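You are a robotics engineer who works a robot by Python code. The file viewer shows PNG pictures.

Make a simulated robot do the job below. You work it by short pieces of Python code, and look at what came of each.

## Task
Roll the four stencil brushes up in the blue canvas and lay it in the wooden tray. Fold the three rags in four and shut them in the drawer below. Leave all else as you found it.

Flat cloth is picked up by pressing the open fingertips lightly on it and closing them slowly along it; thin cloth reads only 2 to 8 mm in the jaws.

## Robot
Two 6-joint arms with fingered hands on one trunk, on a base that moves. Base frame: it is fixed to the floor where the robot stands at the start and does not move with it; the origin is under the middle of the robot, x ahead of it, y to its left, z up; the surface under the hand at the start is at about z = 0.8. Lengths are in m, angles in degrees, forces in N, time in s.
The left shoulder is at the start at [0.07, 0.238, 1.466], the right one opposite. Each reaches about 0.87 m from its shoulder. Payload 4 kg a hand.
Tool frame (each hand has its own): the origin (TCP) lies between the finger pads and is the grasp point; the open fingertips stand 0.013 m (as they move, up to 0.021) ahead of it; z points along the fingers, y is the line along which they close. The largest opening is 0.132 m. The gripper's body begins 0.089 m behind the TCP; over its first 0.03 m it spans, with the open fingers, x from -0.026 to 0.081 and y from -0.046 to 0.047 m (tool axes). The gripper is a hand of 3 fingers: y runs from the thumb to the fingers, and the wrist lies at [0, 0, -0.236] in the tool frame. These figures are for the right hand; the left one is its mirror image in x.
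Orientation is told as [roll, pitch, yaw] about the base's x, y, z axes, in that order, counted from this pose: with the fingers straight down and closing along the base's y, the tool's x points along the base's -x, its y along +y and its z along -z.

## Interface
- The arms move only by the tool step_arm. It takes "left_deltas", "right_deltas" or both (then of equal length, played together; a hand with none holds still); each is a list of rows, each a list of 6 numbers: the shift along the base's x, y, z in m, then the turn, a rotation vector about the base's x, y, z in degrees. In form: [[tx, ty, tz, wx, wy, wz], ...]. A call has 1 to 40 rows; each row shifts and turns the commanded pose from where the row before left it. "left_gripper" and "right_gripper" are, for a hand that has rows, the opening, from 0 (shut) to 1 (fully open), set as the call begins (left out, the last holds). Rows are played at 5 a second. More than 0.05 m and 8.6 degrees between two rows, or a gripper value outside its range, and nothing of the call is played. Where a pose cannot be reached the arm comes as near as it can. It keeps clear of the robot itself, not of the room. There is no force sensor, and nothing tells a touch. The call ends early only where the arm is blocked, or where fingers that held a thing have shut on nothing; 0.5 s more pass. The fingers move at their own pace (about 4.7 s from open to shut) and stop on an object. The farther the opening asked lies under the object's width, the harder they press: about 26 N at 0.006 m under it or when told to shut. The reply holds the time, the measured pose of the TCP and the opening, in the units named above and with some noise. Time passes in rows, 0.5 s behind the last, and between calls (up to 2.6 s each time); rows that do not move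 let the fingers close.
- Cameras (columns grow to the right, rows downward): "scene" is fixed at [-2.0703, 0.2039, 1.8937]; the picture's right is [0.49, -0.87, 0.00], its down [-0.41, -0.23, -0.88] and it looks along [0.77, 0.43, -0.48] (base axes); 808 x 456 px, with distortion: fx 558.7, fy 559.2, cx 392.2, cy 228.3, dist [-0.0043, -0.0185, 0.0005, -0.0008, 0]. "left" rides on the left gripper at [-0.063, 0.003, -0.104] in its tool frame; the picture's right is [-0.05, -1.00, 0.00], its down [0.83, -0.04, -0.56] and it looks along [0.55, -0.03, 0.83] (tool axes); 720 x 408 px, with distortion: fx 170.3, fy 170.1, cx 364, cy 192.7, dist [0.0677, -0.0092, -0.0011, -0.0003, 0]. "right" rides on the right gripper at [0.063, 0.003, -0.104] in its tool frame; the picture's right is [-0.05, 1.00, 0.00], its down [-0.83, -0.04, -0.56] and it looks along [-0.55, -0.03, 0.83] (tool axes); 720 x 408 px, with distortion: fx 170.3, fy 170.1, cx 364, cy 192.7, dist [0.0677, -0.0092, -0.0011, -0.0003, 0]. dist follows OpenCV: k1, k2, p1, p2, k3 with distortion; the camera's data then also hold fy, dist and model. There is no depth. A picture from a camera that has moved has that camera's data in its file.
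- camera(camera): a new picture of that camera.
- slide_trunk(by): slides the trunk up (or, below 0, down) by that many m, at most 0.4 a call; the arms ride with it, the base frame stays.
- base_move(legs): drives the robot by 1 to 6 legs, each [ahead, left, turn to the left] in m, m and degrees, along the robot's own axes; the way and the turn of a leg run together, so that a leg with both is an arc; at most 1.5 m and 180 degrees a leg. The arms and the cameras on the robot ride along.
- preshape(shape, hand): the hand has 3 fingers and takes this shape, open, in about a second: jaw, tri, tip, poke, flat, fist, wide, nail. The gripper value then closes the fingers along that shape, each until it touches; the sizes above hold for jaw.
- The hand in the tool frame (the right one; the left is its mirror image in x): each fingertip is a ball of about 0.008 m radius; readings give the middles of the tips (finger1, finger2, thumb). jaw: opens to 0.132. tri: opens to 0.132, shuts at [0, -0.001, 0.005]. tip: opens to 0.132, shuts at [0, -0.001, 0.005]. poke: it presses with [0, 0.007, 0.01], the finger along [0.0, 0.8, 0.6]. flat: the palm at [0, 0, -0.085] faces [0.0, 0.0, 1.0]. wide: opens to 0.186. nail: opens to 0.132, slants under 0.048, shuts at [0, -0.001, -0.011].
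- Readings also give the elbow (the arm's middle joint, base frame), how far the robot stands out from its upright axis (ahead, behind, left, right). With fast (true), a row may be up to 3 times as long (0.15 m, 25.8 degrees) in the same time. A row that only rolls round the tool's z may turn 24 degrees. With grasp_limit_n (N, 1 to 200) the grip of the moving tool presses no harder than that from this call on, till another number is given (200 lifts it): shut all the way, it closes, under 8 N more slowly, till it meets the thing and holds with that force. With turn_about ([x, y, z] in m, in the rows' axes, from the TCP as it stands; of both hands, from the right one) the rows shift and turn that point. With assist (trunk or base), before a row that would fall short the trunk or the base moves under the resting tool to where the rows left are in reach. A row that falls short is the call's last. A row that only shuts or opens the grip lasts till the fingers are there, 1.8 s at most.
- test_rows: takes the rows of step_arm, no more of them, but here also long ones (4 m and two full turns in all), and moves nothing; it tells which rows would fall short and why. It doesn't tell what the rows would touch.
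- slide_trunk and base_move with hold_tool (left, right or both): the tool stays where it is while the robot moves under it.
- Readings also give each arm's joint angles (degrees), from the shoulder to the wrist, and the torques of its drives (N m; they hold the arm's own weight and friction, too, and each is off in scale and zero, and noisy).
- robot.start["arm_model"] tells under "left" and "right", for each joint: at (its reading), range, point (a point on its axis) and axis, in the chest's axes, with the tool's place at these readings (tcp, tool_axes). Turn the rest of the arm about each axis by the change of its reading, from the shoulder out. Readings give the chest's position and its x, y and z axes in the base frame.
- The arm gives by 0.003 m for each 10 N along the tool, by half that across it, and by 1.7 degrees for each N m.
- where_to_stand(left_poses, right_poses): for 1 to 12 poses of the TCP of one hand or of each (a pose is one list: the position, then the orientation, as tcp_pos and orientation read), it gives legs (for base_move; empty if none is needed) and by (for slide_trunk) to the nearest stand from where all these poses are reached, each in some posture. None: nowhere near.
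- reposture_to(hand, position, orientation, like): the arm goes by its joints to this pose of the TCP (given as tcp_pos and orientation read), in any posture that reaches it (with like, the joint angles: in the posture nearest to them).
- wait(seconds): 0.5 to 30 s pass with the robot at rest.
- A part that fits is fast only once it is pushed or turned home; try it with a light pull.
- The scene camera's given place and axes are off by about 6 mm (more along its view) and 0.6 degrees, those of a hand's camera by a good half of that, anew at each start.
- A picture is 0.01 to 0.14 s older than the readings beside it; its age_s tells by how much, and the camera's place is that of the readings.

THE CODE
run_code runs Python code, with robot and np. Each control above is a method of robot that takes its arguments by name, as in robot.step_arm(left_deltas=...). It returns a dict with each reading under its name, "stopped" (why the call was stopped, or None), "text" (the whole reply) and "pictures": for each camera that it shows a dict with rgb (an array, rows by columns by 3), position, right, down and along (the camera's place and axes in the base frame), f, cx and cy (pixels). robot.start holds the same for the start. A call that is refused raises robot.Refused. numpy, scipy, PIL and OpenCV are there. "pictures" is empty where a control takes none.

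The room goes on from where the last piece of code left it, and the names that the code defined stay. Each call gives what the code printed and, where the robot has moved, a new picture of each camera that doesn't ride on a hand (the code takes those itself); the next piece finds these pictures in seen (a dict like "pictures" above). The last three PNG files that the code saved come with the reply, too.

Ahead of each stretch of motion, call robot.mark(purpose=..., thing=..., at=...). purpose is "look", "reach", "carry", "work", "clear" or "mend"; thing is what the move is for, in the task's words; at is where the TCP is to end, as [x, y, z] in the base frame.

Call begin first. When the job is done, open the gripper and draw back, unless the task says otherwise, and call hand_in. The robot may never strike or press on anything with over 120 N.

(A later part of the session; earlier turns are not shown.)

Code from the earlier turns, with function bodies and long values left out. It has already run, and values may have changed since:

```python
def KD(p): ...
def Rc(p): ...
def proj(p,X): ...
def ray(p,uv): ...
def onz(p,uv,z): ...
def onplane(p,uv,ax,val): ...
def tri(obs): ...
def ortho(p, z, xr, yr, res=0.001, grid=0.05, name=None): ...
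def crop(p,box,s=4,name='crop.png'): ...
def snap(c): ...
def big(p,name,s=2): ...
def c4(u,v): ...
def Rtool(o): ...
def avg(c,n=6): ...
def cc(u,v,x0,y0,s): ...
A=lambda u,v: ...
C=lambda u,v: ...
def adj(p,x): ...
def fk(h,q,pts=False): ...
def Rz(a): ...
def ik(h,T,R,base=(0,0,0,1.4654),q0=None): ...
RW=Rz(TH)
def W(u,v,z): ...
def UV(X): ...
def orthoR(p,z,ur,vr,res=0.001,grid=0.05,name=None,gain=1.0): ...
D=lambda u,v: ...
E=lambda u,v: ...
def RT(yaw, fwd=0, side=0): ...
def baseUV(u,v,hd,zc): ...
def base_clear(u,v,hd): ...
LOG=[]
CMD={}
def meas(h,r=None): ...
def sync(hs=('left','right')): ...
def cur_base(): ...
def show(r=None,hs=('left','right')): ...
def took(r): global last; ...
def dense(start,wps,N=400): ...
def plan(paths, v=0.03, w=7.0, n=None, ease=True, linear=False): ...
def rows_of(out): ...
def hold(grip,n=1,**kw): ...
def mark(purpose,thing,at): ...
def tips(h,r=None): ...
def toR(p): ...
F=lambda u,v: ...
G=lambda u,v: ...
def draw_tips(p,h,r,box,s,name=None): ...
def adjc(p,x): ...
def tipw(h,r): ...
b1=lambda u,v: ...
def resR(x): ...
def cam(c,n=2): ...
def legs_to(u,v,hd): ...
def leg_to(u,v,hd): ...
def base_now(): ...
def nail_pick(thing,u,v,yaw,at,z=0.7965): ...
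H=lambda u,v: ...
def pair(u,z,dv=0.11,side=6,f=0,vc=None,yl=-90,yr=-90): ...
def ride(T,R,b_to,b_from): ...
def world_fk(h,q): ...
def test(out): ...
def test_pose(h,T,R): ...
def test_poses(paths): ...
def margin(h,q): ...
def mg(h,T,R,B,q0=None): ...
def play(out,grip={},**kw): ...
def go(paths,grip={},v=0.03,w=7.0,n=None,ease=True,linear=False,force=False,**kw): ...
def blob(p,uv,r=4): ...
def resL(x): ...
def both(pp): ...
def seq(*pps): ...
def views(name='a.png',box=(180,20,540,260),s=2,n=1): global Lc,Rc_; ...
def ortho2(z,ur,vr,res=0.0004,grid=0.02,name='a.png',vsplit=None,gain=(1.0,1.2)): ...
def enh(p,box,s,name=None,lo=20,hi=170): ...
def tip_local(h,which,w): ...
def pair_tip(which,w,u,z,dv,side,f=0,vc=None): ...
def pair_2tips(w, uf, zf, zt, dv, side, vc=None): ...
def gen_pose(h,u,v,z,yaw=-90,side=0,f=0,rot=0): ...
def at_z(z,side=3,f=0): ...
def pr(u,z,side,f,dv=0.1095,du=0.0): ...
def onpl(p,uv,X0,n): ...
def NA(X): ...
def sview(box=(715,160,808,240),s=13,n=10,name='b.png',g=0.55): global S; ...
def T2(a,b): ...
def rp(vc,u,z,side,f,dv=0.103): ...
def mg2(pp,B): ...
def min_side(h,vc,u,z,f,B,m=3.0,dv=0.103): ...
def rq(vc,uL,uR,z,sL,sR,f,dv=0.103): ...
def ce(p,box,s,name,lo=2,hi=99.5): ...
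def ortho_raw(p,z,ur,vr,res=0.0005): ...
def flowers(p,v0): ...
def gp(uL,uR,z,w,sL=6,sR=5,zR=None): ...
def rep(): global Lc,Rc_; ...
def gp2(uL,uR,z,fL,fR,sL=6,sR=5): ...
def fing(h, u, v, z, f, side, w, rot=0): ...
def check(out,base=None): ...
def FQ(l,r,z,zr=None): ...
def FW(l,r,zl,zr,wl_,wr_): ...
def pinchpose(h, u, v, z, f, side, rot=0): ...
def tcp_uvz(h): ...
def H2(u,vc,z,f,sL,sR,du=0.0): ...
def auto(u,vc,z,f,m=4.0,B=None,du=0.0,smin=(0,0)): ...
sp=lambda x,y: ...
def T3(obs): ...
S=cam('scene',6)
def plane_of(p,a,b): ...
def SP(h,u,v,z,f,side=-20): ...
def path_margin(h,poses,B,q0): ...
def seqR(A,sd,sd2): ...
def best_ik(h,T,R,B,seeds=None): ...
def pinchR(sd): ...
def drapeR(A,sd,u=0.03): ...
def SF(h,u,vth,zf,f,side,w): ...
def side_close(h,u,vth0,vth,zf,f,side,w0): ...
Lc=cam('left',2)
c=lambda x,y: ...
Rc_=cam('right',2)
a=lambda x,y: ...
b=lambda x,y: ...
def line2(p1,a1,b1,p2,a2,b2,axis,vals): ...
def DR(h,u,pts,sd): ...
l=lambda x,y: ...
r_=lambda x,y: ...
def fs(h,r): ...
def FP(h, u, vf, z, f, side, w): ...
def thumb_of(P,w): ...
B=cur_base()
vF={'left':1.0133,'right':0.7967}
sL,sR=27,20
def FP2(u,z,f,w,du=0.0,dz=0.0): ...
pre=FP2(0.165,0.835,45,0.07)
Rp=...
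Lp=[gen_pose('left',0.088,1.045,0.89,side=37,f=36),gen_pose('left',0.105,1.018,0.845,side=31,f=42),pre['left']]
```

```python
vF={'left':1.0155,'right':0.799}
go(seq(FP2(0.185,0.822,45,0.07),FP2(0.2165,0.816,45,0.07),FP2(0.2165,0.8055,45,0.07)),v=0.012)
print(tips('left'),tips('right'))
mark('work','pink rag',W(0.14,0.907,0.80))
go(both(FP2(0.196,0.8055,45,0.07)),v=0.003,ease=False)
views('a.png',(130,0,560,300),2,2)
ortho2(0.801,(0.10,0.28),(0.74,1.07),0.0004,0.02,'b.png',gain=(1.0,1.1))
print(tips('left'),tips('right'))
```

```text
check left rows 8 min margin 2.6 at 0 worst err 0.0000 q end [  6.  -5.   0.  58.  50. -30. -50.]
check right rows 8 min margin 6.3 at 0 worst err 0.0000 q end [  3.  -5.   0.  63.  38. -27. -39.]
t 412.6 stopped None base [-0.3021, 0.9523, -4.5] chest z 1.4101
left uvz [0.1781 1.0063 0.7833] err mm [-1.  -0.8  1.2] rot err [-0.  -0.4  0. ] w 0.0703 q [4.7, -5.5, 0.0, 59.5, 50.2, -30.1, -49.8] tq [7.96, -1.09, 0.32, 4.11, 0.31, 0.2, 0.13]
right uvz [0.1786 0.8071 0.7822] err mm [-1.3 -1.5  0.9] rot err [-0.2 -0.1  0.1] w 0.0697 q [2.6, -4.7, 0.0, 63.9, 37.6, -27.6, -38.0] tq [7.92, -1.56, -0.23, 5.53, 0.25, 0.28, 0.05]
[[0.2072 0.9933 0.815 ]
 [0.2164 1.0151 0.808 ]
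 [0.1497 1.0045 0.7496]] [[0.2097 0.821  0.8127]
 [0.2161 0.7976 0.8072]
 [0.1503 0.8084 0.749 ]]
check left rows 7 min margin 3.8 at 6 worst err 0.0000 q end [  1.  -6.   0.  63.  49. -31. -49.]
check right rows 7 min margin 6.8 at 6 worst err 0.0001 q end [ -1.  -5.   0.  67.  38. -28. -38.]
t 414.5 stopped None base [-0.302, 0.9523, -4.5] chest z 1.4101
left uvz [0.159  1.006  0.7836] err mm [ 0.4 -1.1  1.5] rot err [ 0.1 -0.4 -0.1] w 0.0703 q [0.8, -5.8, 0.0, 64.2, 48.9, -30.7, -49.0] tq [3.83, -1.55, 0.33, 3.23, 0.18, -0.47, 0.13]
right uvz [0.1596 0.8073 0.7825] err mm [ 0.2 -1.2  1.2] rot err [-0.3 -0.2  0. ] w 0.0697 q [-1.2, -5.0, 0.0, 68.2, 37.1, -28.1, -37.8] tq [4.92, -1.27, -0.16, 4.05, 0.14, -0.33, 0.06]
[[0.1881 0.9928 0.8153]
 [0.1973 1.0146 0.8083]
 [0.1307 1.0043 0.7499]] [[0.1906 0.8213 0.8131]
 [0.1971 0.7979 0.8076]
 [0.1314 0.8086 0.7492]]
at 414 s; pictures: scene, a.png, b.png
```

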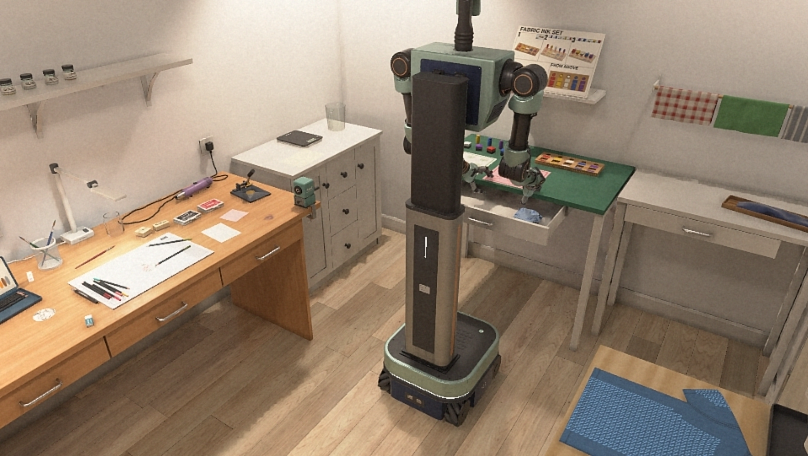

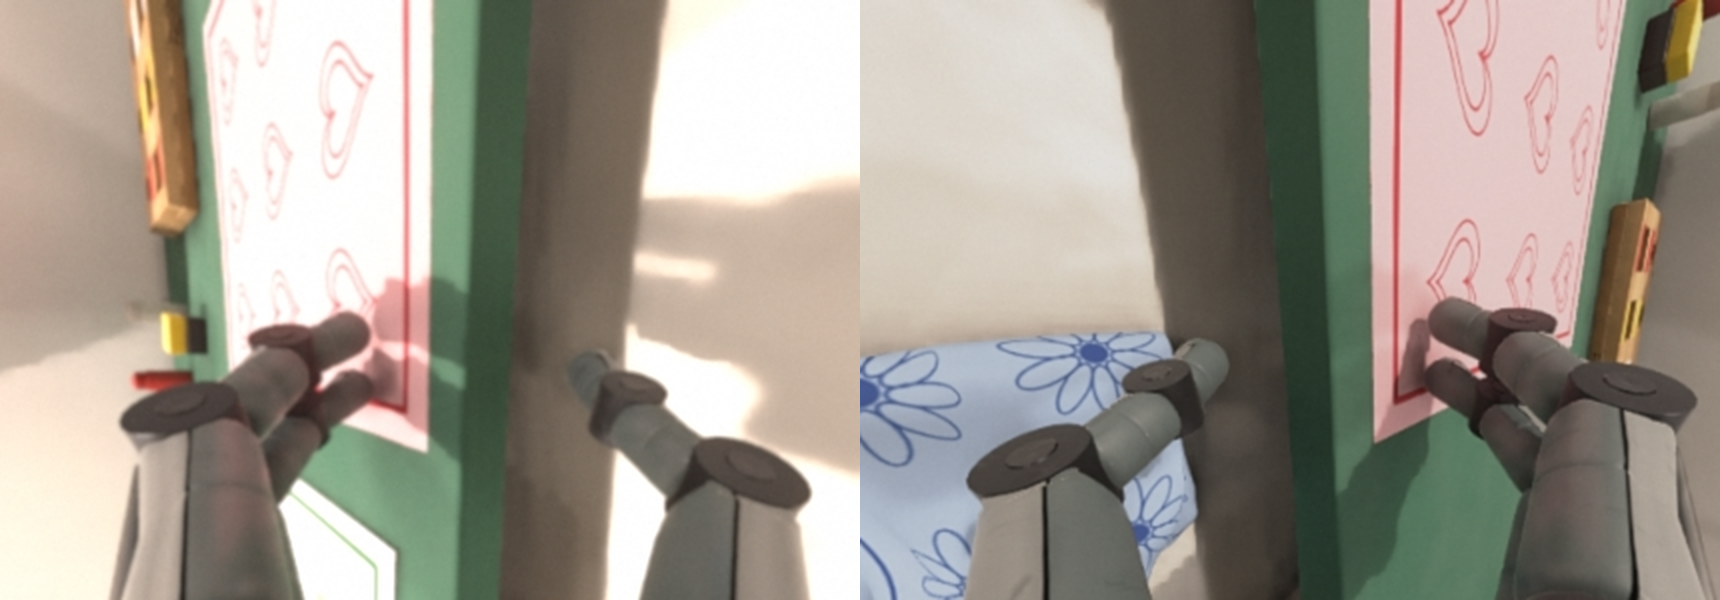

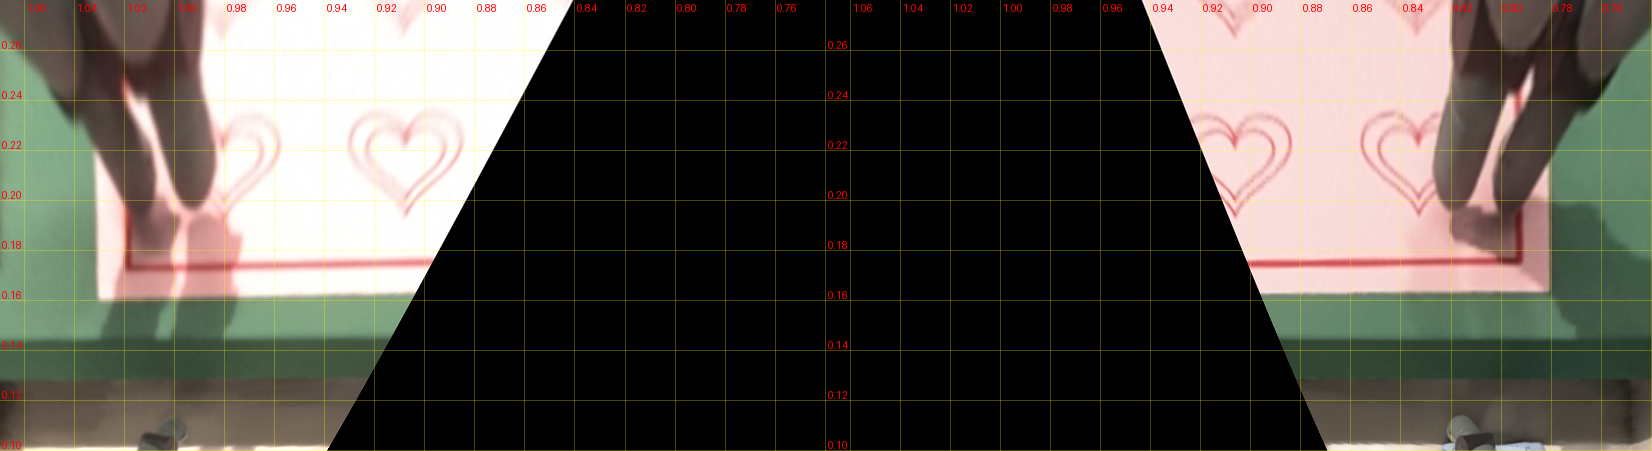

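```python
go(both({'left':FP('left',0.152,vF['left'],0.8055,46,sL,0.07),'right':FP('right',0.151,vF['right'],0.8055,46,sR,0.07)}),v=0.003,ease=False)
views('a.png',(200,40,500,280),3,2)
ortho2(0.801,(0.08,0.26),(0.74,1.07),0.0004,0.02,'b.png',gain=(1.0,1.1))
print(tips('left'),tips('right'))
```

```text
check left rows 15 min margin 3.3 at 14 worst err 0.0000 q end [ -7.  -6.   0.  71.  51. -30. -51.]
check right rows 15 min margin 6.4 at 14 worst err 0.0001 q end [ -9.  -5.   0.  75.  40. -27. -41.]
t 417.9 stopped None base [-0.302, 0.9523, -4.5] chest z 1.4101
left uvz [0.1165 1.0056 0.7842] err mm [ 1.5 -1.5  2.8] rot err [ 0.2 -0.3 -0. ] w 0.0697 q [-7.2, -6.4, 0.0, 72.1, 49.7, -30.5, -51.0] tq [1.2, -0.49, 0.34, 2.7, 0.07, -0.5, 0.16]
right uvz [0.1148 0.8068 0.7828] err mm [ 0.  -1.8  2.1] rot err [-0.2  0.   0. ] w 0.0692 q [-9.3, -5.3, 0.0, 75.9, 39.1, -27.6, -40.6] tq [2.71, -1.3, -0.18, 4.22, 0.11, -0.31, 0.07]
[[0.1452 0.9924 0.8163]
 [0.1533 1.0136 0.8086]
 [0.0887 1.0039 0.7501]] [[0.1454 0.8207 0.8138]
 [0.151  0.798  0.8079]
 [0.087  0.8081 0.7492]]
at 418 s; pictures: scene, a.png, b.png
```

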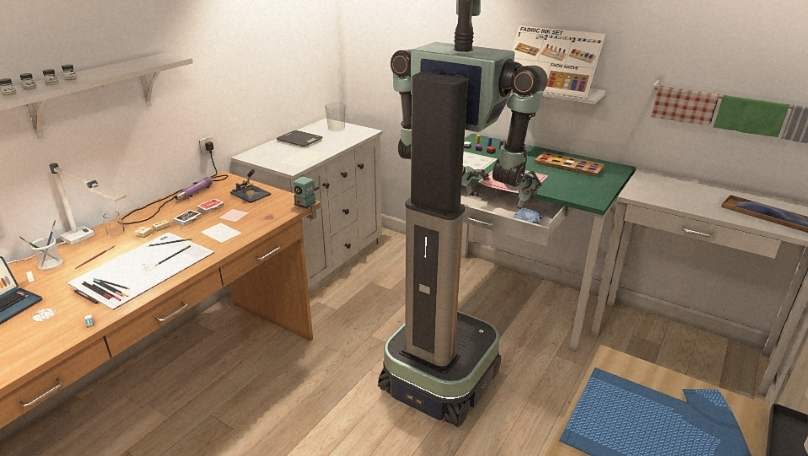

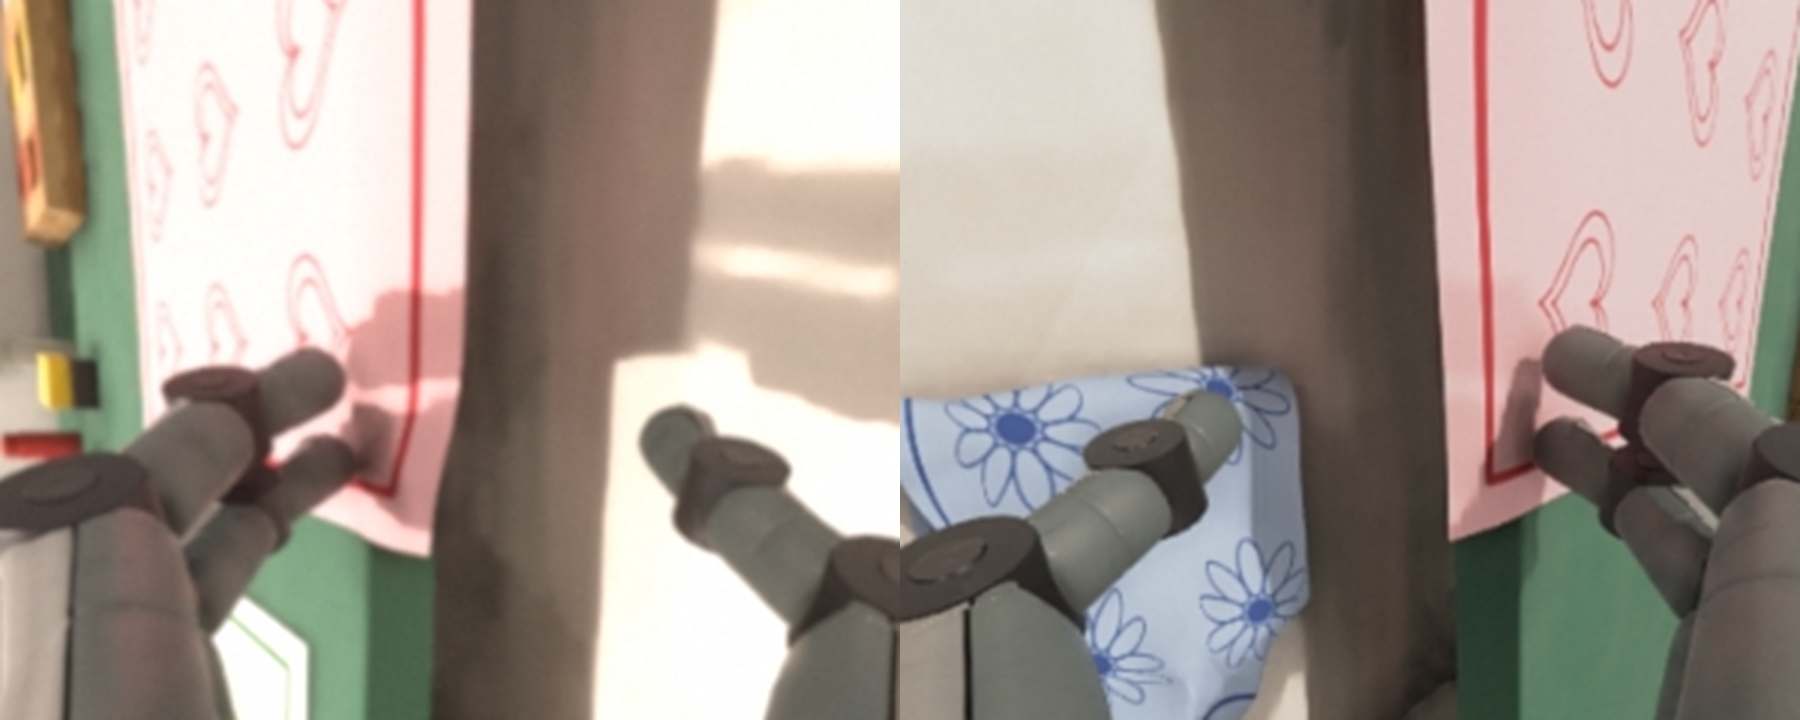

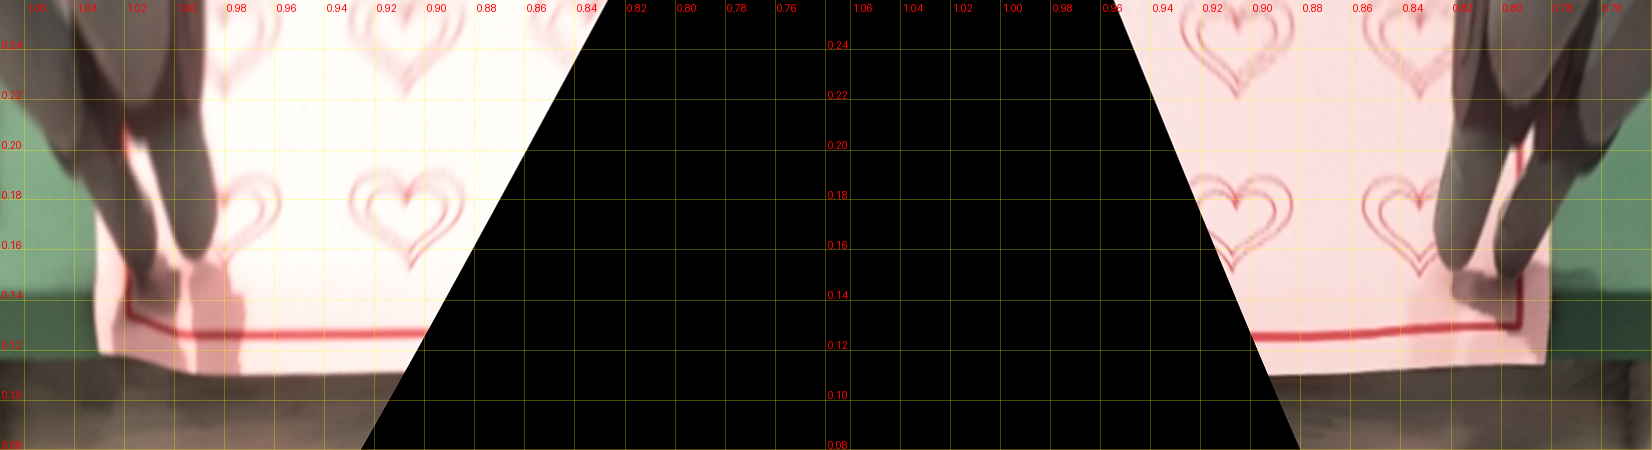

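```python
def edge_close(u0,f0,w0,sides,vF):
    n=int(np.ceil((w0-0.008)/0.0056)); out={h:[] for h in sides}
    for k in range(1,n+1):
        wk=max(0.008,w0-0.0056*k); f=min(72,f0+4.6*k)
        u=np.interp(k,[0,n-6,n],[u0,0.150,0.1455]); z=np.interp(k,[0,5,n],[0.8058,0.8072,0.8075])
        for h in sides: out[h].append(FP(h,u,vF[h],z,f,sides[h],wk))
    check(out); t=test(out); assert t.startswith('every row'),t
    r=play(out,{h:0.008 for h in sides},grasp_limit_n=20); show(r)
    for h in sides: print(tips(h))
    return r
r=edge_close(0.1515,46,0.07,{'left':sL,'right':sR},vF)
views('a.png',(260,80,460,260),4,2)
```

```text
check left rows 12 min margin 3.5 at 0 worst err 0.0001 q end [  -3.   -5.    0.   53.  126.  -32. -136.]
check right rows 12 min margin 6.6 at 0 worst err 0.0001 q end [  -6.   -4.    0.   56.  134.  -27. -142.]
t 421.0 stopped None base [-0.302, 0.9523, -4.5] chest z 1.41
left uvz [0.1326 1.006  0.7996] err mm [ 0.3 -1.1  0.5] rot err [ 0.1 -0.1  0.4] w 0.0081 q [-3.9, -5.4, 0.0, 54.0, 125.6, -31.4, -135.8] tq [5.63, -2.22, 0.31, 4.17, 0.4, -0.77, 0.07]
right uvz [0.1325 0.8071 0.7995] err mm [-1.  -1.5  0.7] rot err [ 0.1 -0.1 -0.2] w 0.0084 q [-6.4, -4.5, 0.0, 57.5, 134.0, -27.0, -141.9] tq [5.79, -1.6, -0.11, 5.33, 0.3, -0.91, 0.0]
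[[0.1345 0.9927 0.8096]
 [0.1458 1.0147 0.809 ]
 [0.1336 1.0045 0.7867]]
[[0.1372 0.8201 0.81  ]
 [0.1448 0.7979 0.8078]
 [0.1327 0.8082 0.7866]]
at 421 s; pictures: scene, a.png
```

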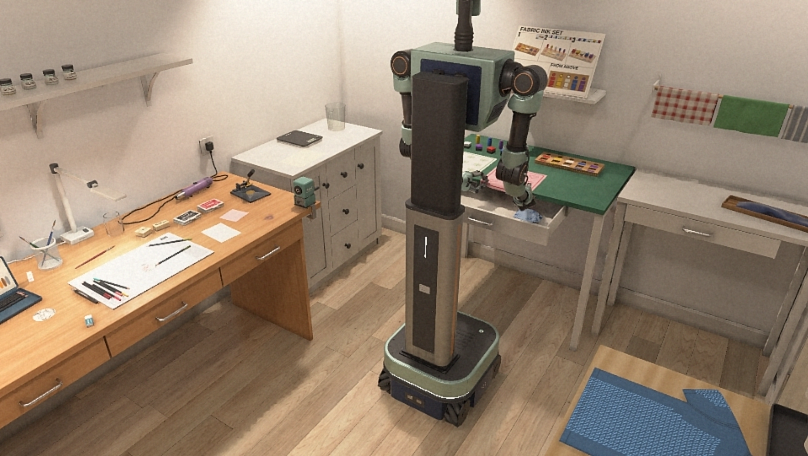

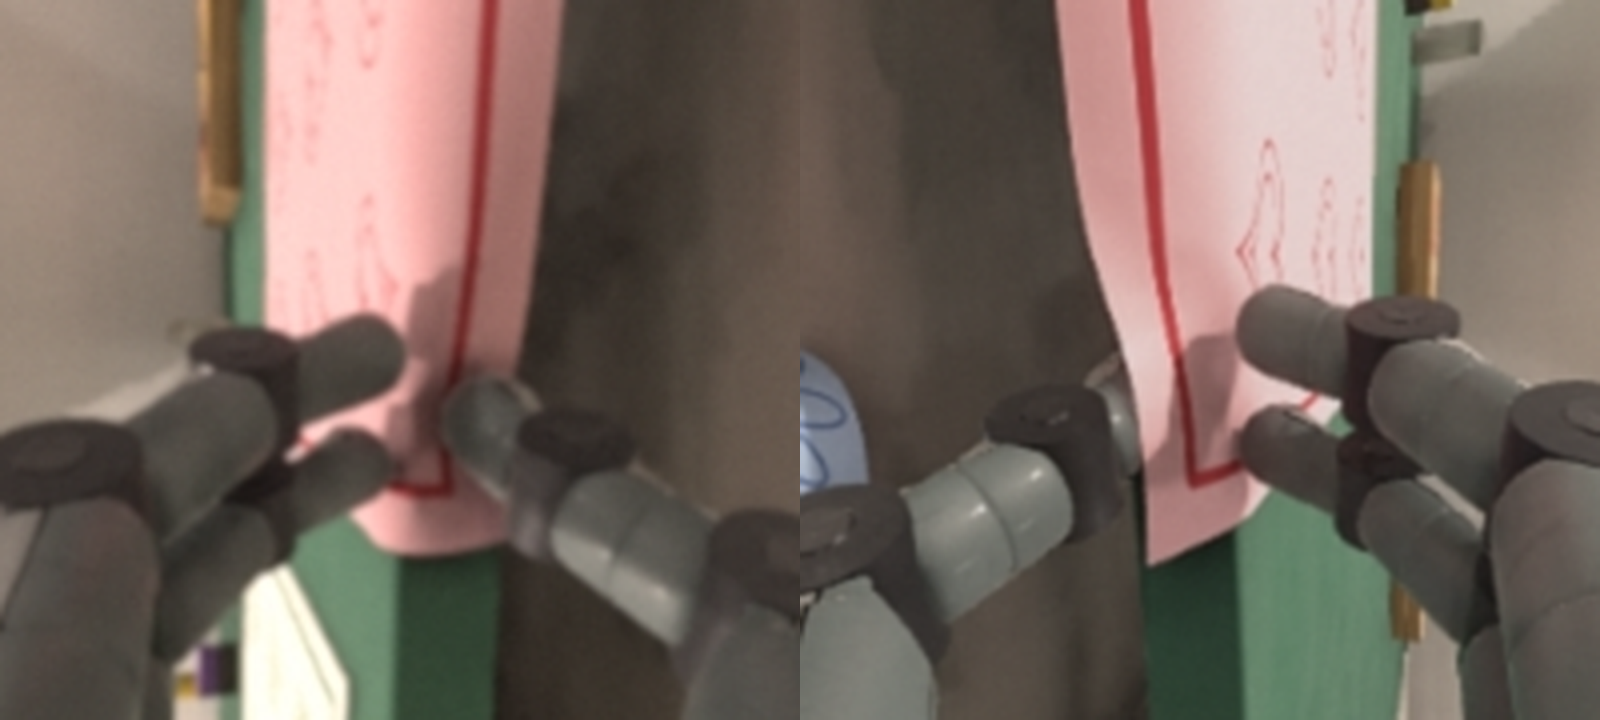

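```python
mark('mend','pink rag',CMD['left'][0])
Lbad=Lc
out={'left':[FP('left',0.1455,vF['left'],z,72,sL,wk) for wk,z in zip((0.0136,0.019,0.025,0.030,0.036,0.042,0.044),(0.808,0.8085,0.809,0.810,0.811,0.812,0.812))]}
check(out); r=play(out,{'left':0.044}); show(r); print(tips('left'))
views('a.png',(260,80,460,260),4,3)
```

```text
check left rows 7 min margin 4.3 at 0 worst err 0.0001 q end [  -2.   -5.    0.   48.  130.  -34. -141.]
t 423.0 stopped None base [-0.302, 0.9523, -4.5] chest z 1.4101
left uvz [0.1267 1.0058 0.787 ] err mm [-0.1 -1.2  0.5] rot err [ 0.1 -0.1  0.3] w 0.0442 q [-2.5, -5.2, 0.0, 49.1, 130.1, -33.6, -140.8] tq [5.65, -1.47, 0.31, 4.45, 0.25, -0.69, 0.16]
right uvz [0.1326 0.8071 0.7995] err mm [-0.9 -1.5  0.7] rot err [-0.  -0.1 -0.2] w 0.0084 q [-6.3, -4.5, 0.0, 57.4, 134.0, -27.0, -141.9] tq [5.25, -1.3, -0.1, 5.52, 0.24, -0.83, 0.03]
[[0.1354 0.9932 0.8158]
 [0.1452 1.0142 0.813 ]
 [0.1205 1.0036 0.7565]]
at 423 s; pictures: scene, a.png
```

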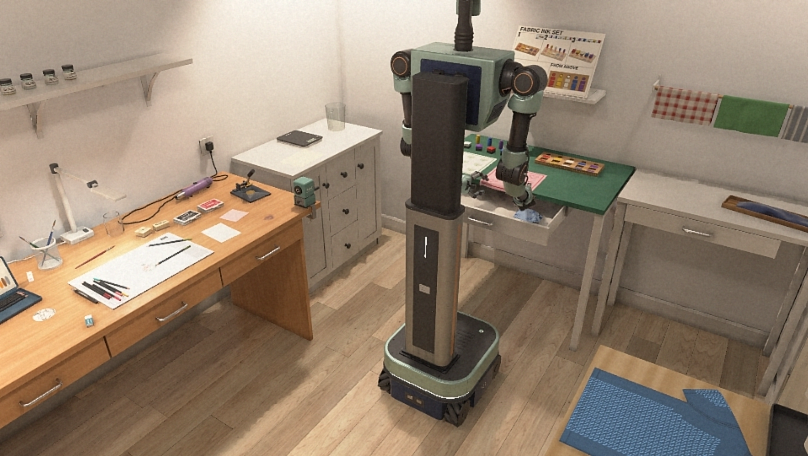

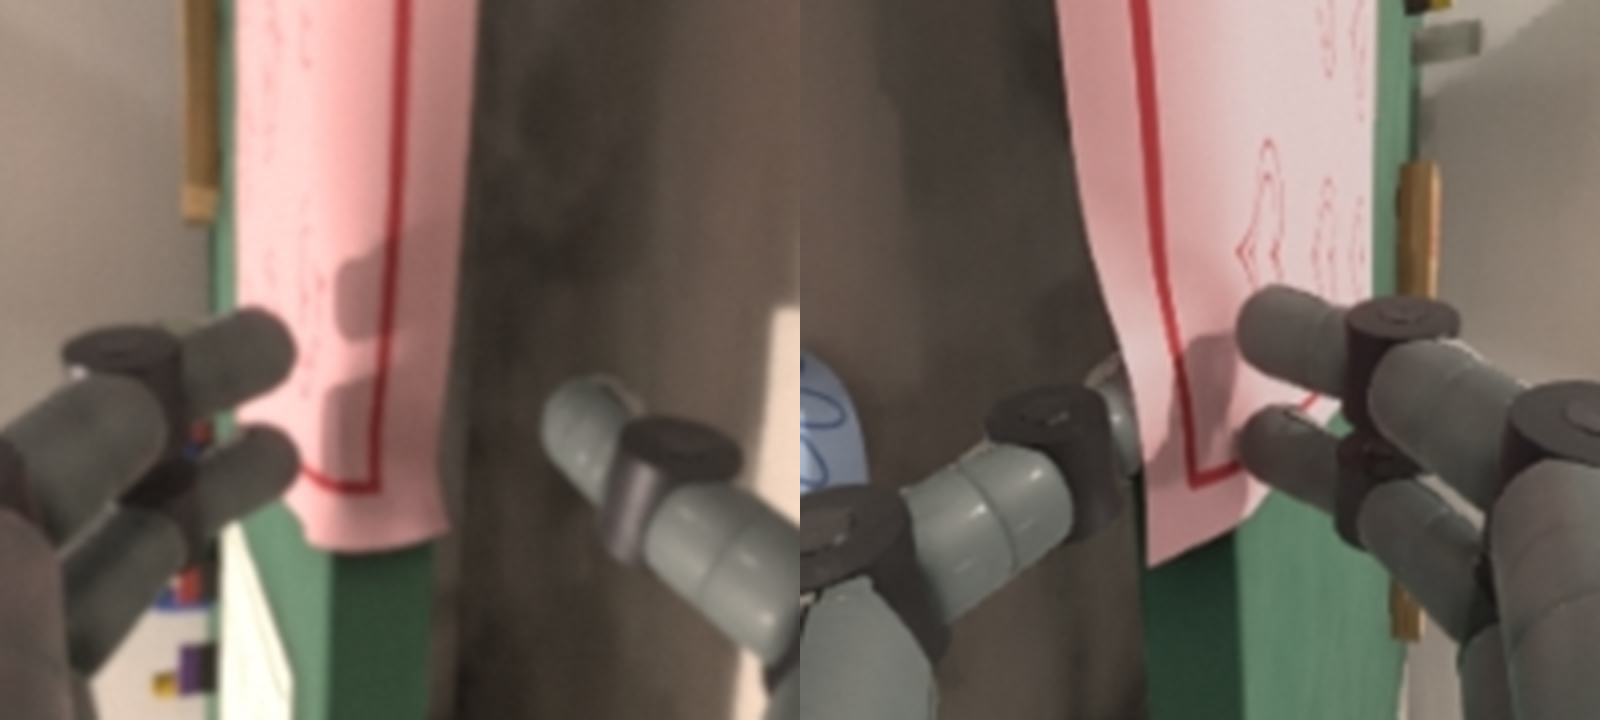

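```python
a=lambda x,y:(260+x/4-.5,80+y/4-.5); ex=RW@np.array([1,0,0.])
print(UV(Lc['position']))
for n,p in [('corner',(447,530)),('edge@thumb',(443,430)),('edge',(460,280)),('edge top',(477,10)),('line corner',(376,488)),('table low',(432,600)),('table top',(330,600))]:
    print(n,[np.round(UV(onpl(Lc,a(*p),W(u,0,0),ex))[1:],4) for u in (0.12,0.128,0.136,0.144)])
print(T2((Lbad,a(447,490)),(Lc,a(376,488))))
```

```text
[0.014  0.9949 0.8272]
corner [array([1.0221, 0.7837]), array([1.0242, 0.7804]), array([1.0262, 0.7772]), array([1.0283, 0.7739])]
edge@thumb [array([1.0049, 0.7854]), array([1.0057, 0.7823]), array([1.0064, 0.7791]), array([1.0072, 0.7759])]
edge [array([0.9803, 0.7838]), array([0.9792, 0.7805]), array([0.9781, 0.7773]), array([0.977, 0.774])]
edge top [array([0.9405, 0.7835]), array([0.9364, 0.7802]), array([0.9323, 0.7769]), array([0.9282, 0.7736])]
line corner [array([1.0146, 0.7967]), array([1.0161, 0.7944]), array([1.0176, 0.792 ]), array([1.0191, 0.7897])]
table low [array([1.0344, 0.7858]), array([1.0374, 0.7827]), array([1.0403, 0.7796]), array([1.0433, 0.7765])]
table top [array([1.0331, 0.8037]), array([1.036 , 0.8019]), array([1.0389, 0.8001]), array([1.0418, 0.7983])]
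(array([0.1408, 1.0183, 0.7907]), [array([-0. ,  0.3]), array([ 0. , -0.3])])
at 423 s; pictures: none, as the robot has not moved
```

```python
TR,RR=CMD['right']; up=np.array([0,0,1.])
Lp=[FP('left',0.17,vF['left'],0.8135,72,sL,0.05),FP('left',0.1925,vF['left'],0.8125,72,sL,0.05),FP('left',0.1925,vF['left'],0.8058,72,sL,0.05)]
Rp=[(TR+0.002*up,RR),(TR+0.004*up,RR),(TR+0.004*up,RR)]
go({'left':Lp,'right':Rp},grip={'left':0.05,'right':0.0},v=0.009,grasp_limit_n=20)
print(tips('left'),tips('right'))
go({'left':[FP('left',0.175,vF['left'],0.8058,72,sL,0.05)],'right':[(TR+0.005*up-0.014*ex,RR)]},v=0.003,ease=False)
print(tips('left'),tips('right'))
L0=Lc
views('a.png',(260,80,460,260),4,3)
```

```text
check left rows 8 min margin 4.4 at 0 worst err 0.0001 q end [  12.   -5.    0.   27.  138.  -39. -150.]
check right rows 8 min margin 7.3 at 5 worst err 0.0001 q end [  -6.   -4.    0.   58.  133.  -27. -141.]
t 424.9 stopped None base [-0.302, 0.9523, -4.5] chest z 1.4101
left uvz [0.173  1.0064 0.7787] err mm [ 0.1 -0.7  1.2] rot err [ 0.1 -0.2  0.3] w 0.0498 q [10.6, -4.7, 0.0, 30.1, 137.7, -37.6, -148.6] tq [7.94, -1.83, 0.34, 3.73, 0.28, -0.73, 0.11]
right uvz [0.133  0.8067 0.8047] err mm [-0.4 -1.8  1.9] rot err [-0.1 -0.2 -0.2] w 0.0 q [-7.1, -4.5, 0.0, 59.3, 132.5, -26.3, -140.4] tq [2.87, -1.4, -0.16, 3.97, 0.06, -0.26, 0.06]
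[[0.1823 0.9933 0.8108]
 [0.1926 1.0146 0.807 ]
 [0.1661 1.004  0.7454]] [[0.1357 0.8195 0.8091]
 [0.1441 0.7975 0.809 ]
 [0.1347 0.8078 0.7983]]
check left rows 6 min margin 4.8 at 5 worst err 0.0001 q end [   7.   -5.    0.   34.  136.  -37. -147.]
check right rows 6 min margin 7.2 at 5 worst err 0.0000 q end [  -9.   -5.    0.   61.  132.  -27. -140.]
t 426.7 stopped None base [-0.302, 0.9523, -4.5] chest z 1.4101
left uvz [0.1557 1.0058 0.7782] err mm [ 0.3 -1.3  0.7] rot err [ 0.1 -0.1  0.3] w 0.0498 q [5.9, -4.9, 0.0, 36.6, 135.4, -36.2, -146.4] tq [5.99, -1.32, 0.34, 3.46, 0.13, -0.54, 0.15]
right uvz [0.1182 0.8073 0.8044] err mm [-1.2 -1.2  0.6] rot err [-0.1 -0.  -0.2] w 0.0 q [-9.6, -4.6, 0.0, 61.7, 132.0, -26.4, -140.1] tq [4.79, -1.57, -0.21, 5.26, 0.33, -0.86, 0.0]
[[0.165  0.9926 0.8103]
 [0.177  1.0137 0.8075]
 [0.1488 1.0035 0.7449]] [[0.1209 0.8208 0.8078]
 [0.1294 0.7987 0.8063]
 [0.1207 0.8091 0.7996]]
at 427 s; pictures: scene, a.png
```

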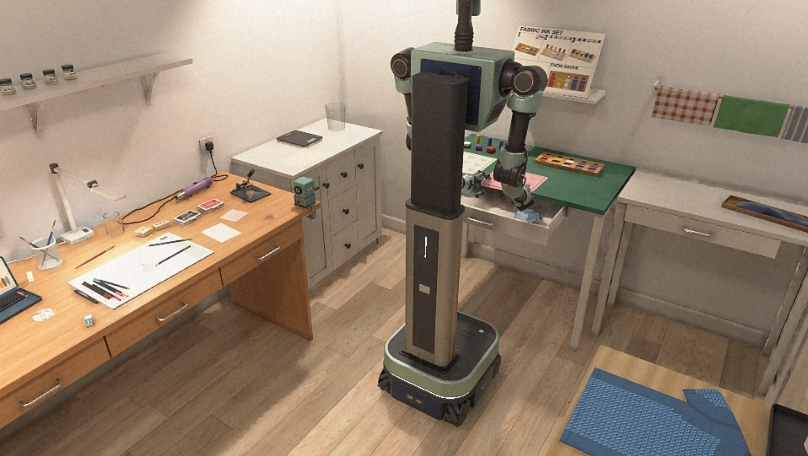

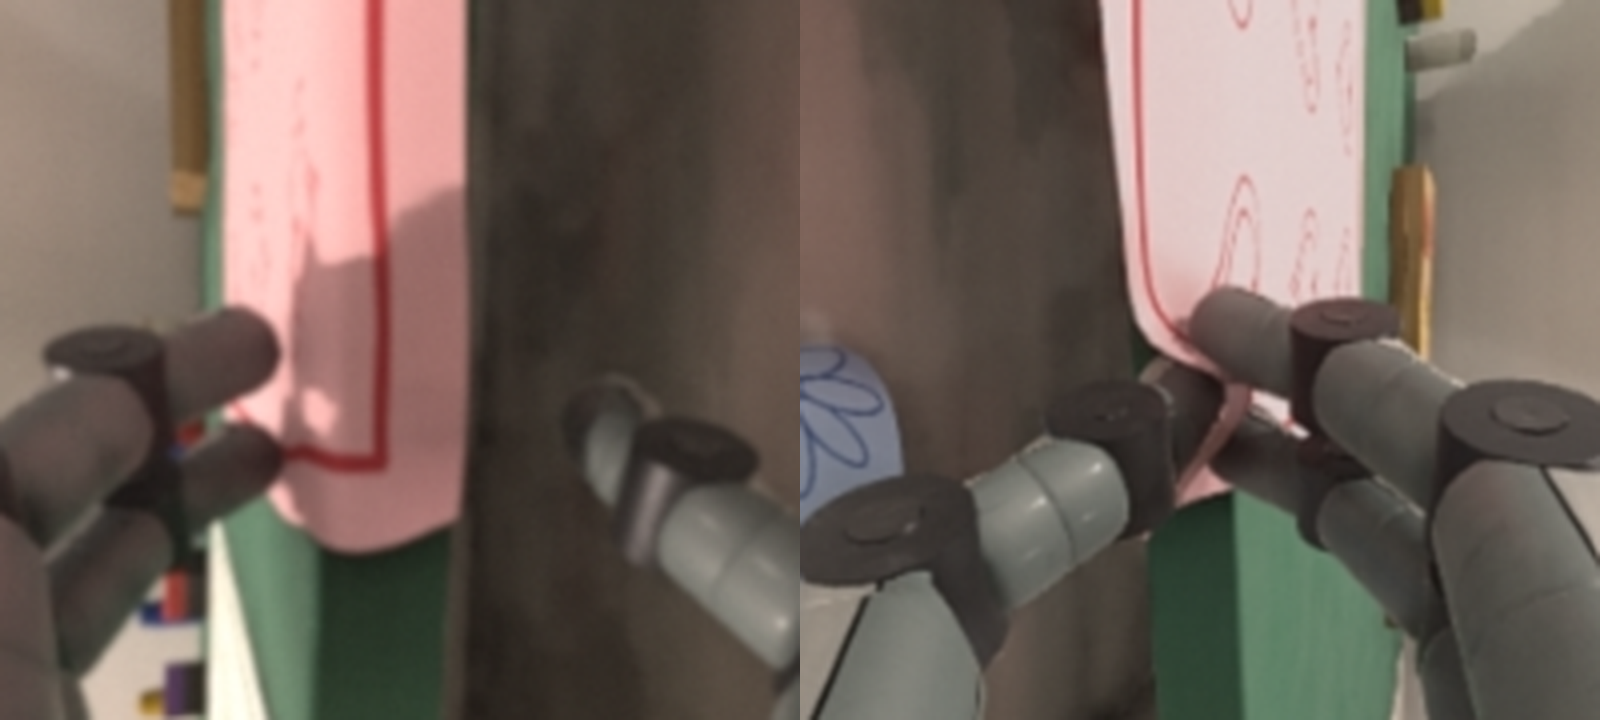

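```python
print(UV(Lc['position']))
for n,p in [('corner',(460,520)),('edge@thumb',(468,430)),('edge',(468,280)),('edge top',(467,10)),('line corner',(381,464)),('table low',(445,600)),('table top',(320,600))]:
    print(n,[np.round(UV(onpl(Lc,a(*p),W(u,0,0),ex))[1:],4) for u in (0.12,0.128,0.136,0.144)])
print(T2((L0,a(376,488)),(Lc,a(381,464))))
ce(Lc,(290,0,430,240),6,'a.png')
```

```text
[0.0429 0.995  0.8185]
corner [array([1.0135, 0.7852]), array([1.0155, 0.7818]), array([1.0174, 0.7783]), array([1.0193, 0.7749])]
edge@thumb [array([1.0022, 0.7848]), array([1.0029, 0.7813]), array([1.0037, 0.7778]), array([1.0044, 0.7744])]
edge [array([0.9843, 0.7859]), array([0.9831, 0.7826]), array([0.982 , 0.7792]), array([0.9809, 0.7758])]
edge top [array([0.9556, 0.7879]), array([0.9515, 0.7847]), array([0.9474, 0.7816]), array([0.9434, 0.7784])]
line corner [array([1.0064, 0.7958]), array([1.0076, 0.7935]), array([1.0088, 0.7911]), array([1.01  , 0.7888])]
table low [array([1.0238, 0.7867]), array([1.0268, 0.7834]), array([1.0298, 0.7801]), array([1.0328, 0.7768])]
table top [array([1.0227, 0.8026]), array([1.0255, 0.801 ]), array([1.0284, 0.7993]), array([1.0313, 0.7977])]
(array([-0.0958,  0.9744,  0.859 ]), [array([-10353.5, -10201.5]), array([-10354.8, -10195.5])])
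at 427 s; pictures: a.png
```

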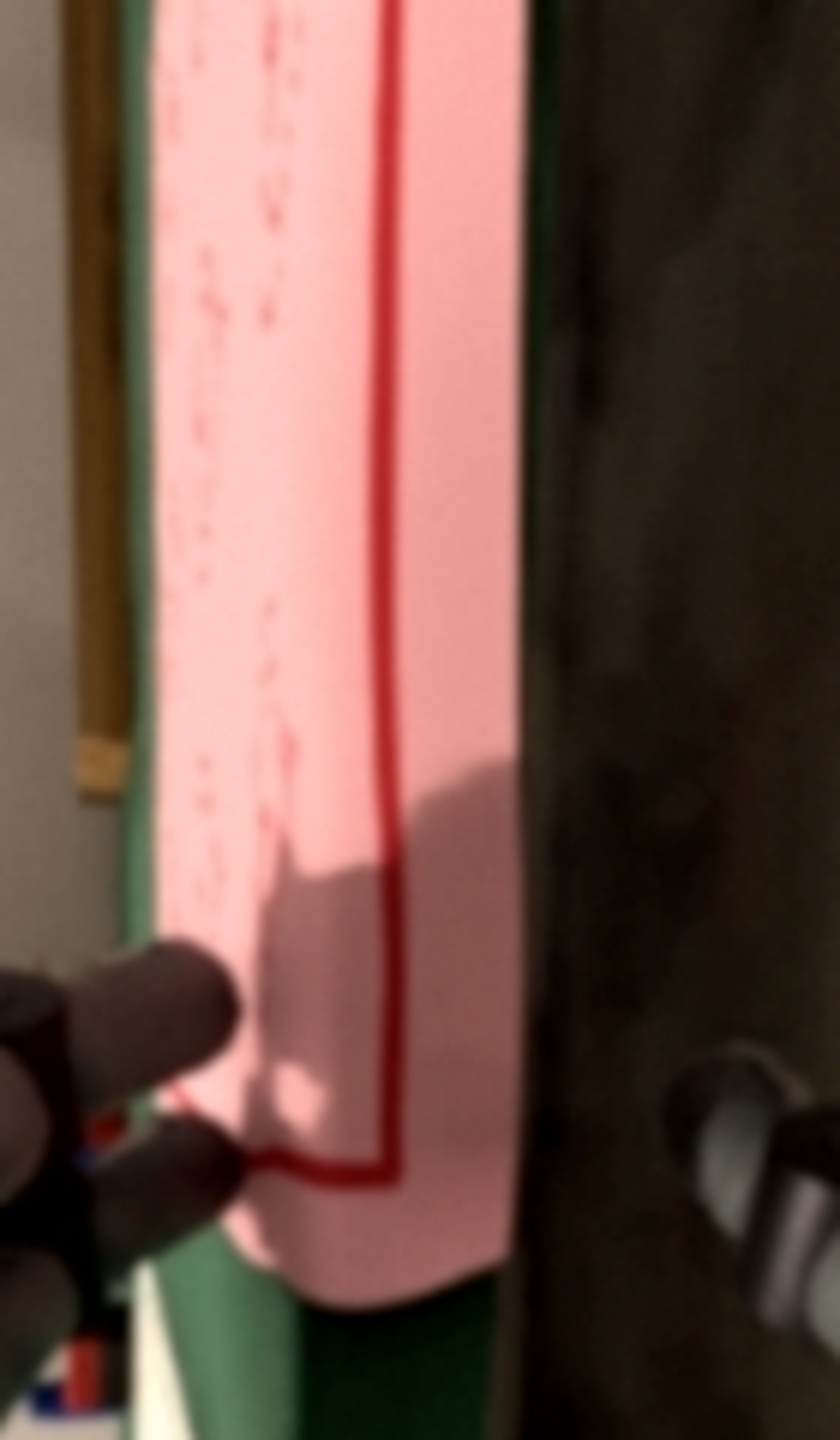

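```python
L0=Lc; vF['left']=1.0075
go({'left':[FP('left',0.176,1.013,0.813,72,sL,0.05),FP('left',0.178,vF['left'],0.8135,72,sL,0.05)]},v=0.006,ease=False)
Lc=cam('left',4); print(tips('left'))
ce(L0,(320,150,400,240),10,'a.png'); ce(Lc,(320,150,400,240),10,'b.png')
sview((465,165,555,205),14,10,'c.png',g=0.9)
```

```text
check left rows 3 min margin 3.9 at 2 worst err 0.0001 q end [   5.   -6.    0.   39.  133.  -35. -144.]
t 427.6 stopped None base [-0.302, 0.9523, -4.5] chest z 1.4101
left uvz [0.1584 0.9977 0.7858] err mm [ 0.1 -1.4  0.6] rot err [0.1 0.  0.2] w 0.0493 q [4.5, -5.8, 0.0, 40.4, 132.9, -34.1, -144.1] tq [7.03, -2.18, 0.29, 3.8, 0.35, -0.71, 0.08]
[[0.1678 0.9845 0.8179]
 [0.1777 1.0069 0.8122]
 [0.1514 0.9953 0.7525]]
at 428 s; pictures: scene, a.png, b.png, c.png
```

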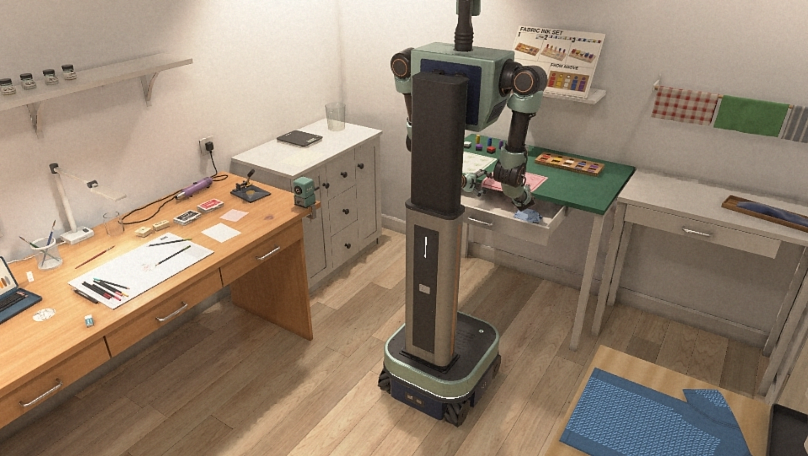

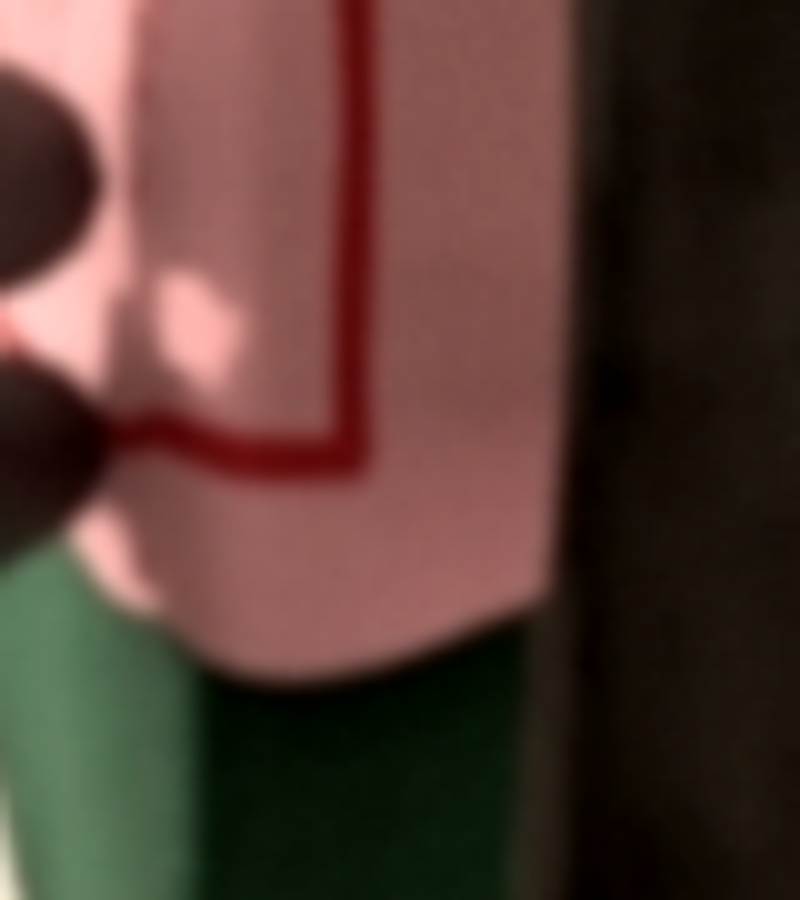

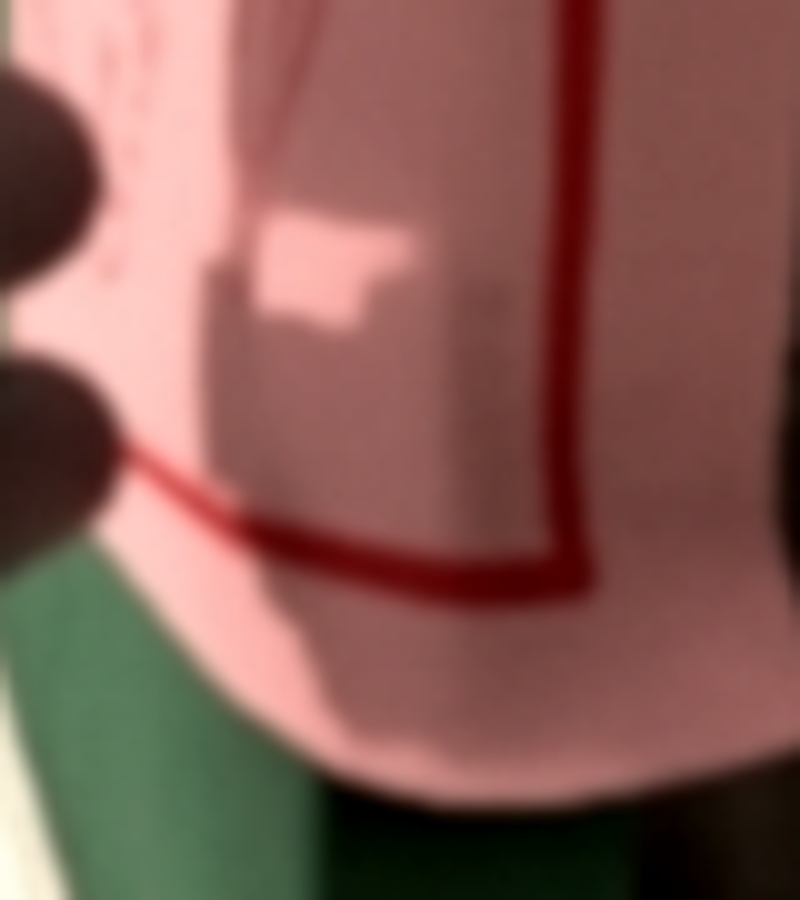

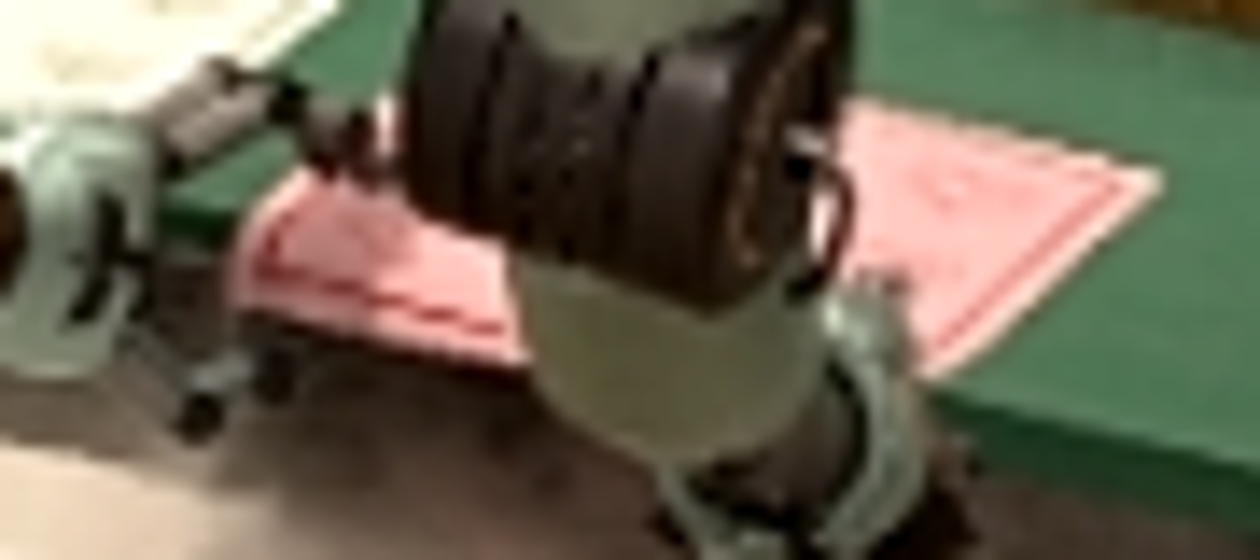

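```python
a=lambda x,y:(320+x/10-.5,150+y/10-.5); b=lambda x,y:(S,(465+x/14-.5,165+y/14-.5))
print(UV(Lc['position']))
for n,p in [('line corner',(574,583)),('edge@thumb',(788,330)),('edge',(778,480)),('table top',(325,850)),('table low',(635,850))]:
    print(n,[np.round(UV(onpl(Lc,a(*p),W(u,0,0),ex))[1:],4) for u in (0.12,0.128,0.136,0.144)])
print(T2((Lc,a(574,583)),b(262,270)))
q=proj(S,W(*tips('left')[2])); print((q+.5-[465,165])*14)
ce(Lc,(290,60,450,260),6,'a.png')
```

```text
[0.0457 0.9868 0.8262]
line corner [array([1.0039, 0.7929]), array([1.0057, 0.7893]), array([1.0076, 0.7857]), array([1.0094, 0.7821])]
edge@thumb [array([0.9913, 0.7821]), array([0.9918, 0.7773]), array([0.9923, 0.7726]), array([0.9928, 0.7678])]
edge [array([0.9989, 0.782 ]), array([1.0002, 0.7773]), array([1.0015, 0.7725]), array([1.0028, 0.7678])]
table top [array([1.0163, 0.8048]), array([1.0195, 0.8025]), array([1.0227, 0.8002]), array([1.0259, 0.7979])]
table low [array([1.0176, 0.7887]), array([1.0209, 0.7847]), array([1.0243, 0.7806]), array([1.0276, 0.7766])]
(array([0.1384, 1.0082, 0.7852]), [array([-0.9,  0.1]), array([-0. ,  0.1])])
[306.347  354.8038]
at 428 s; pictures: a.png
```

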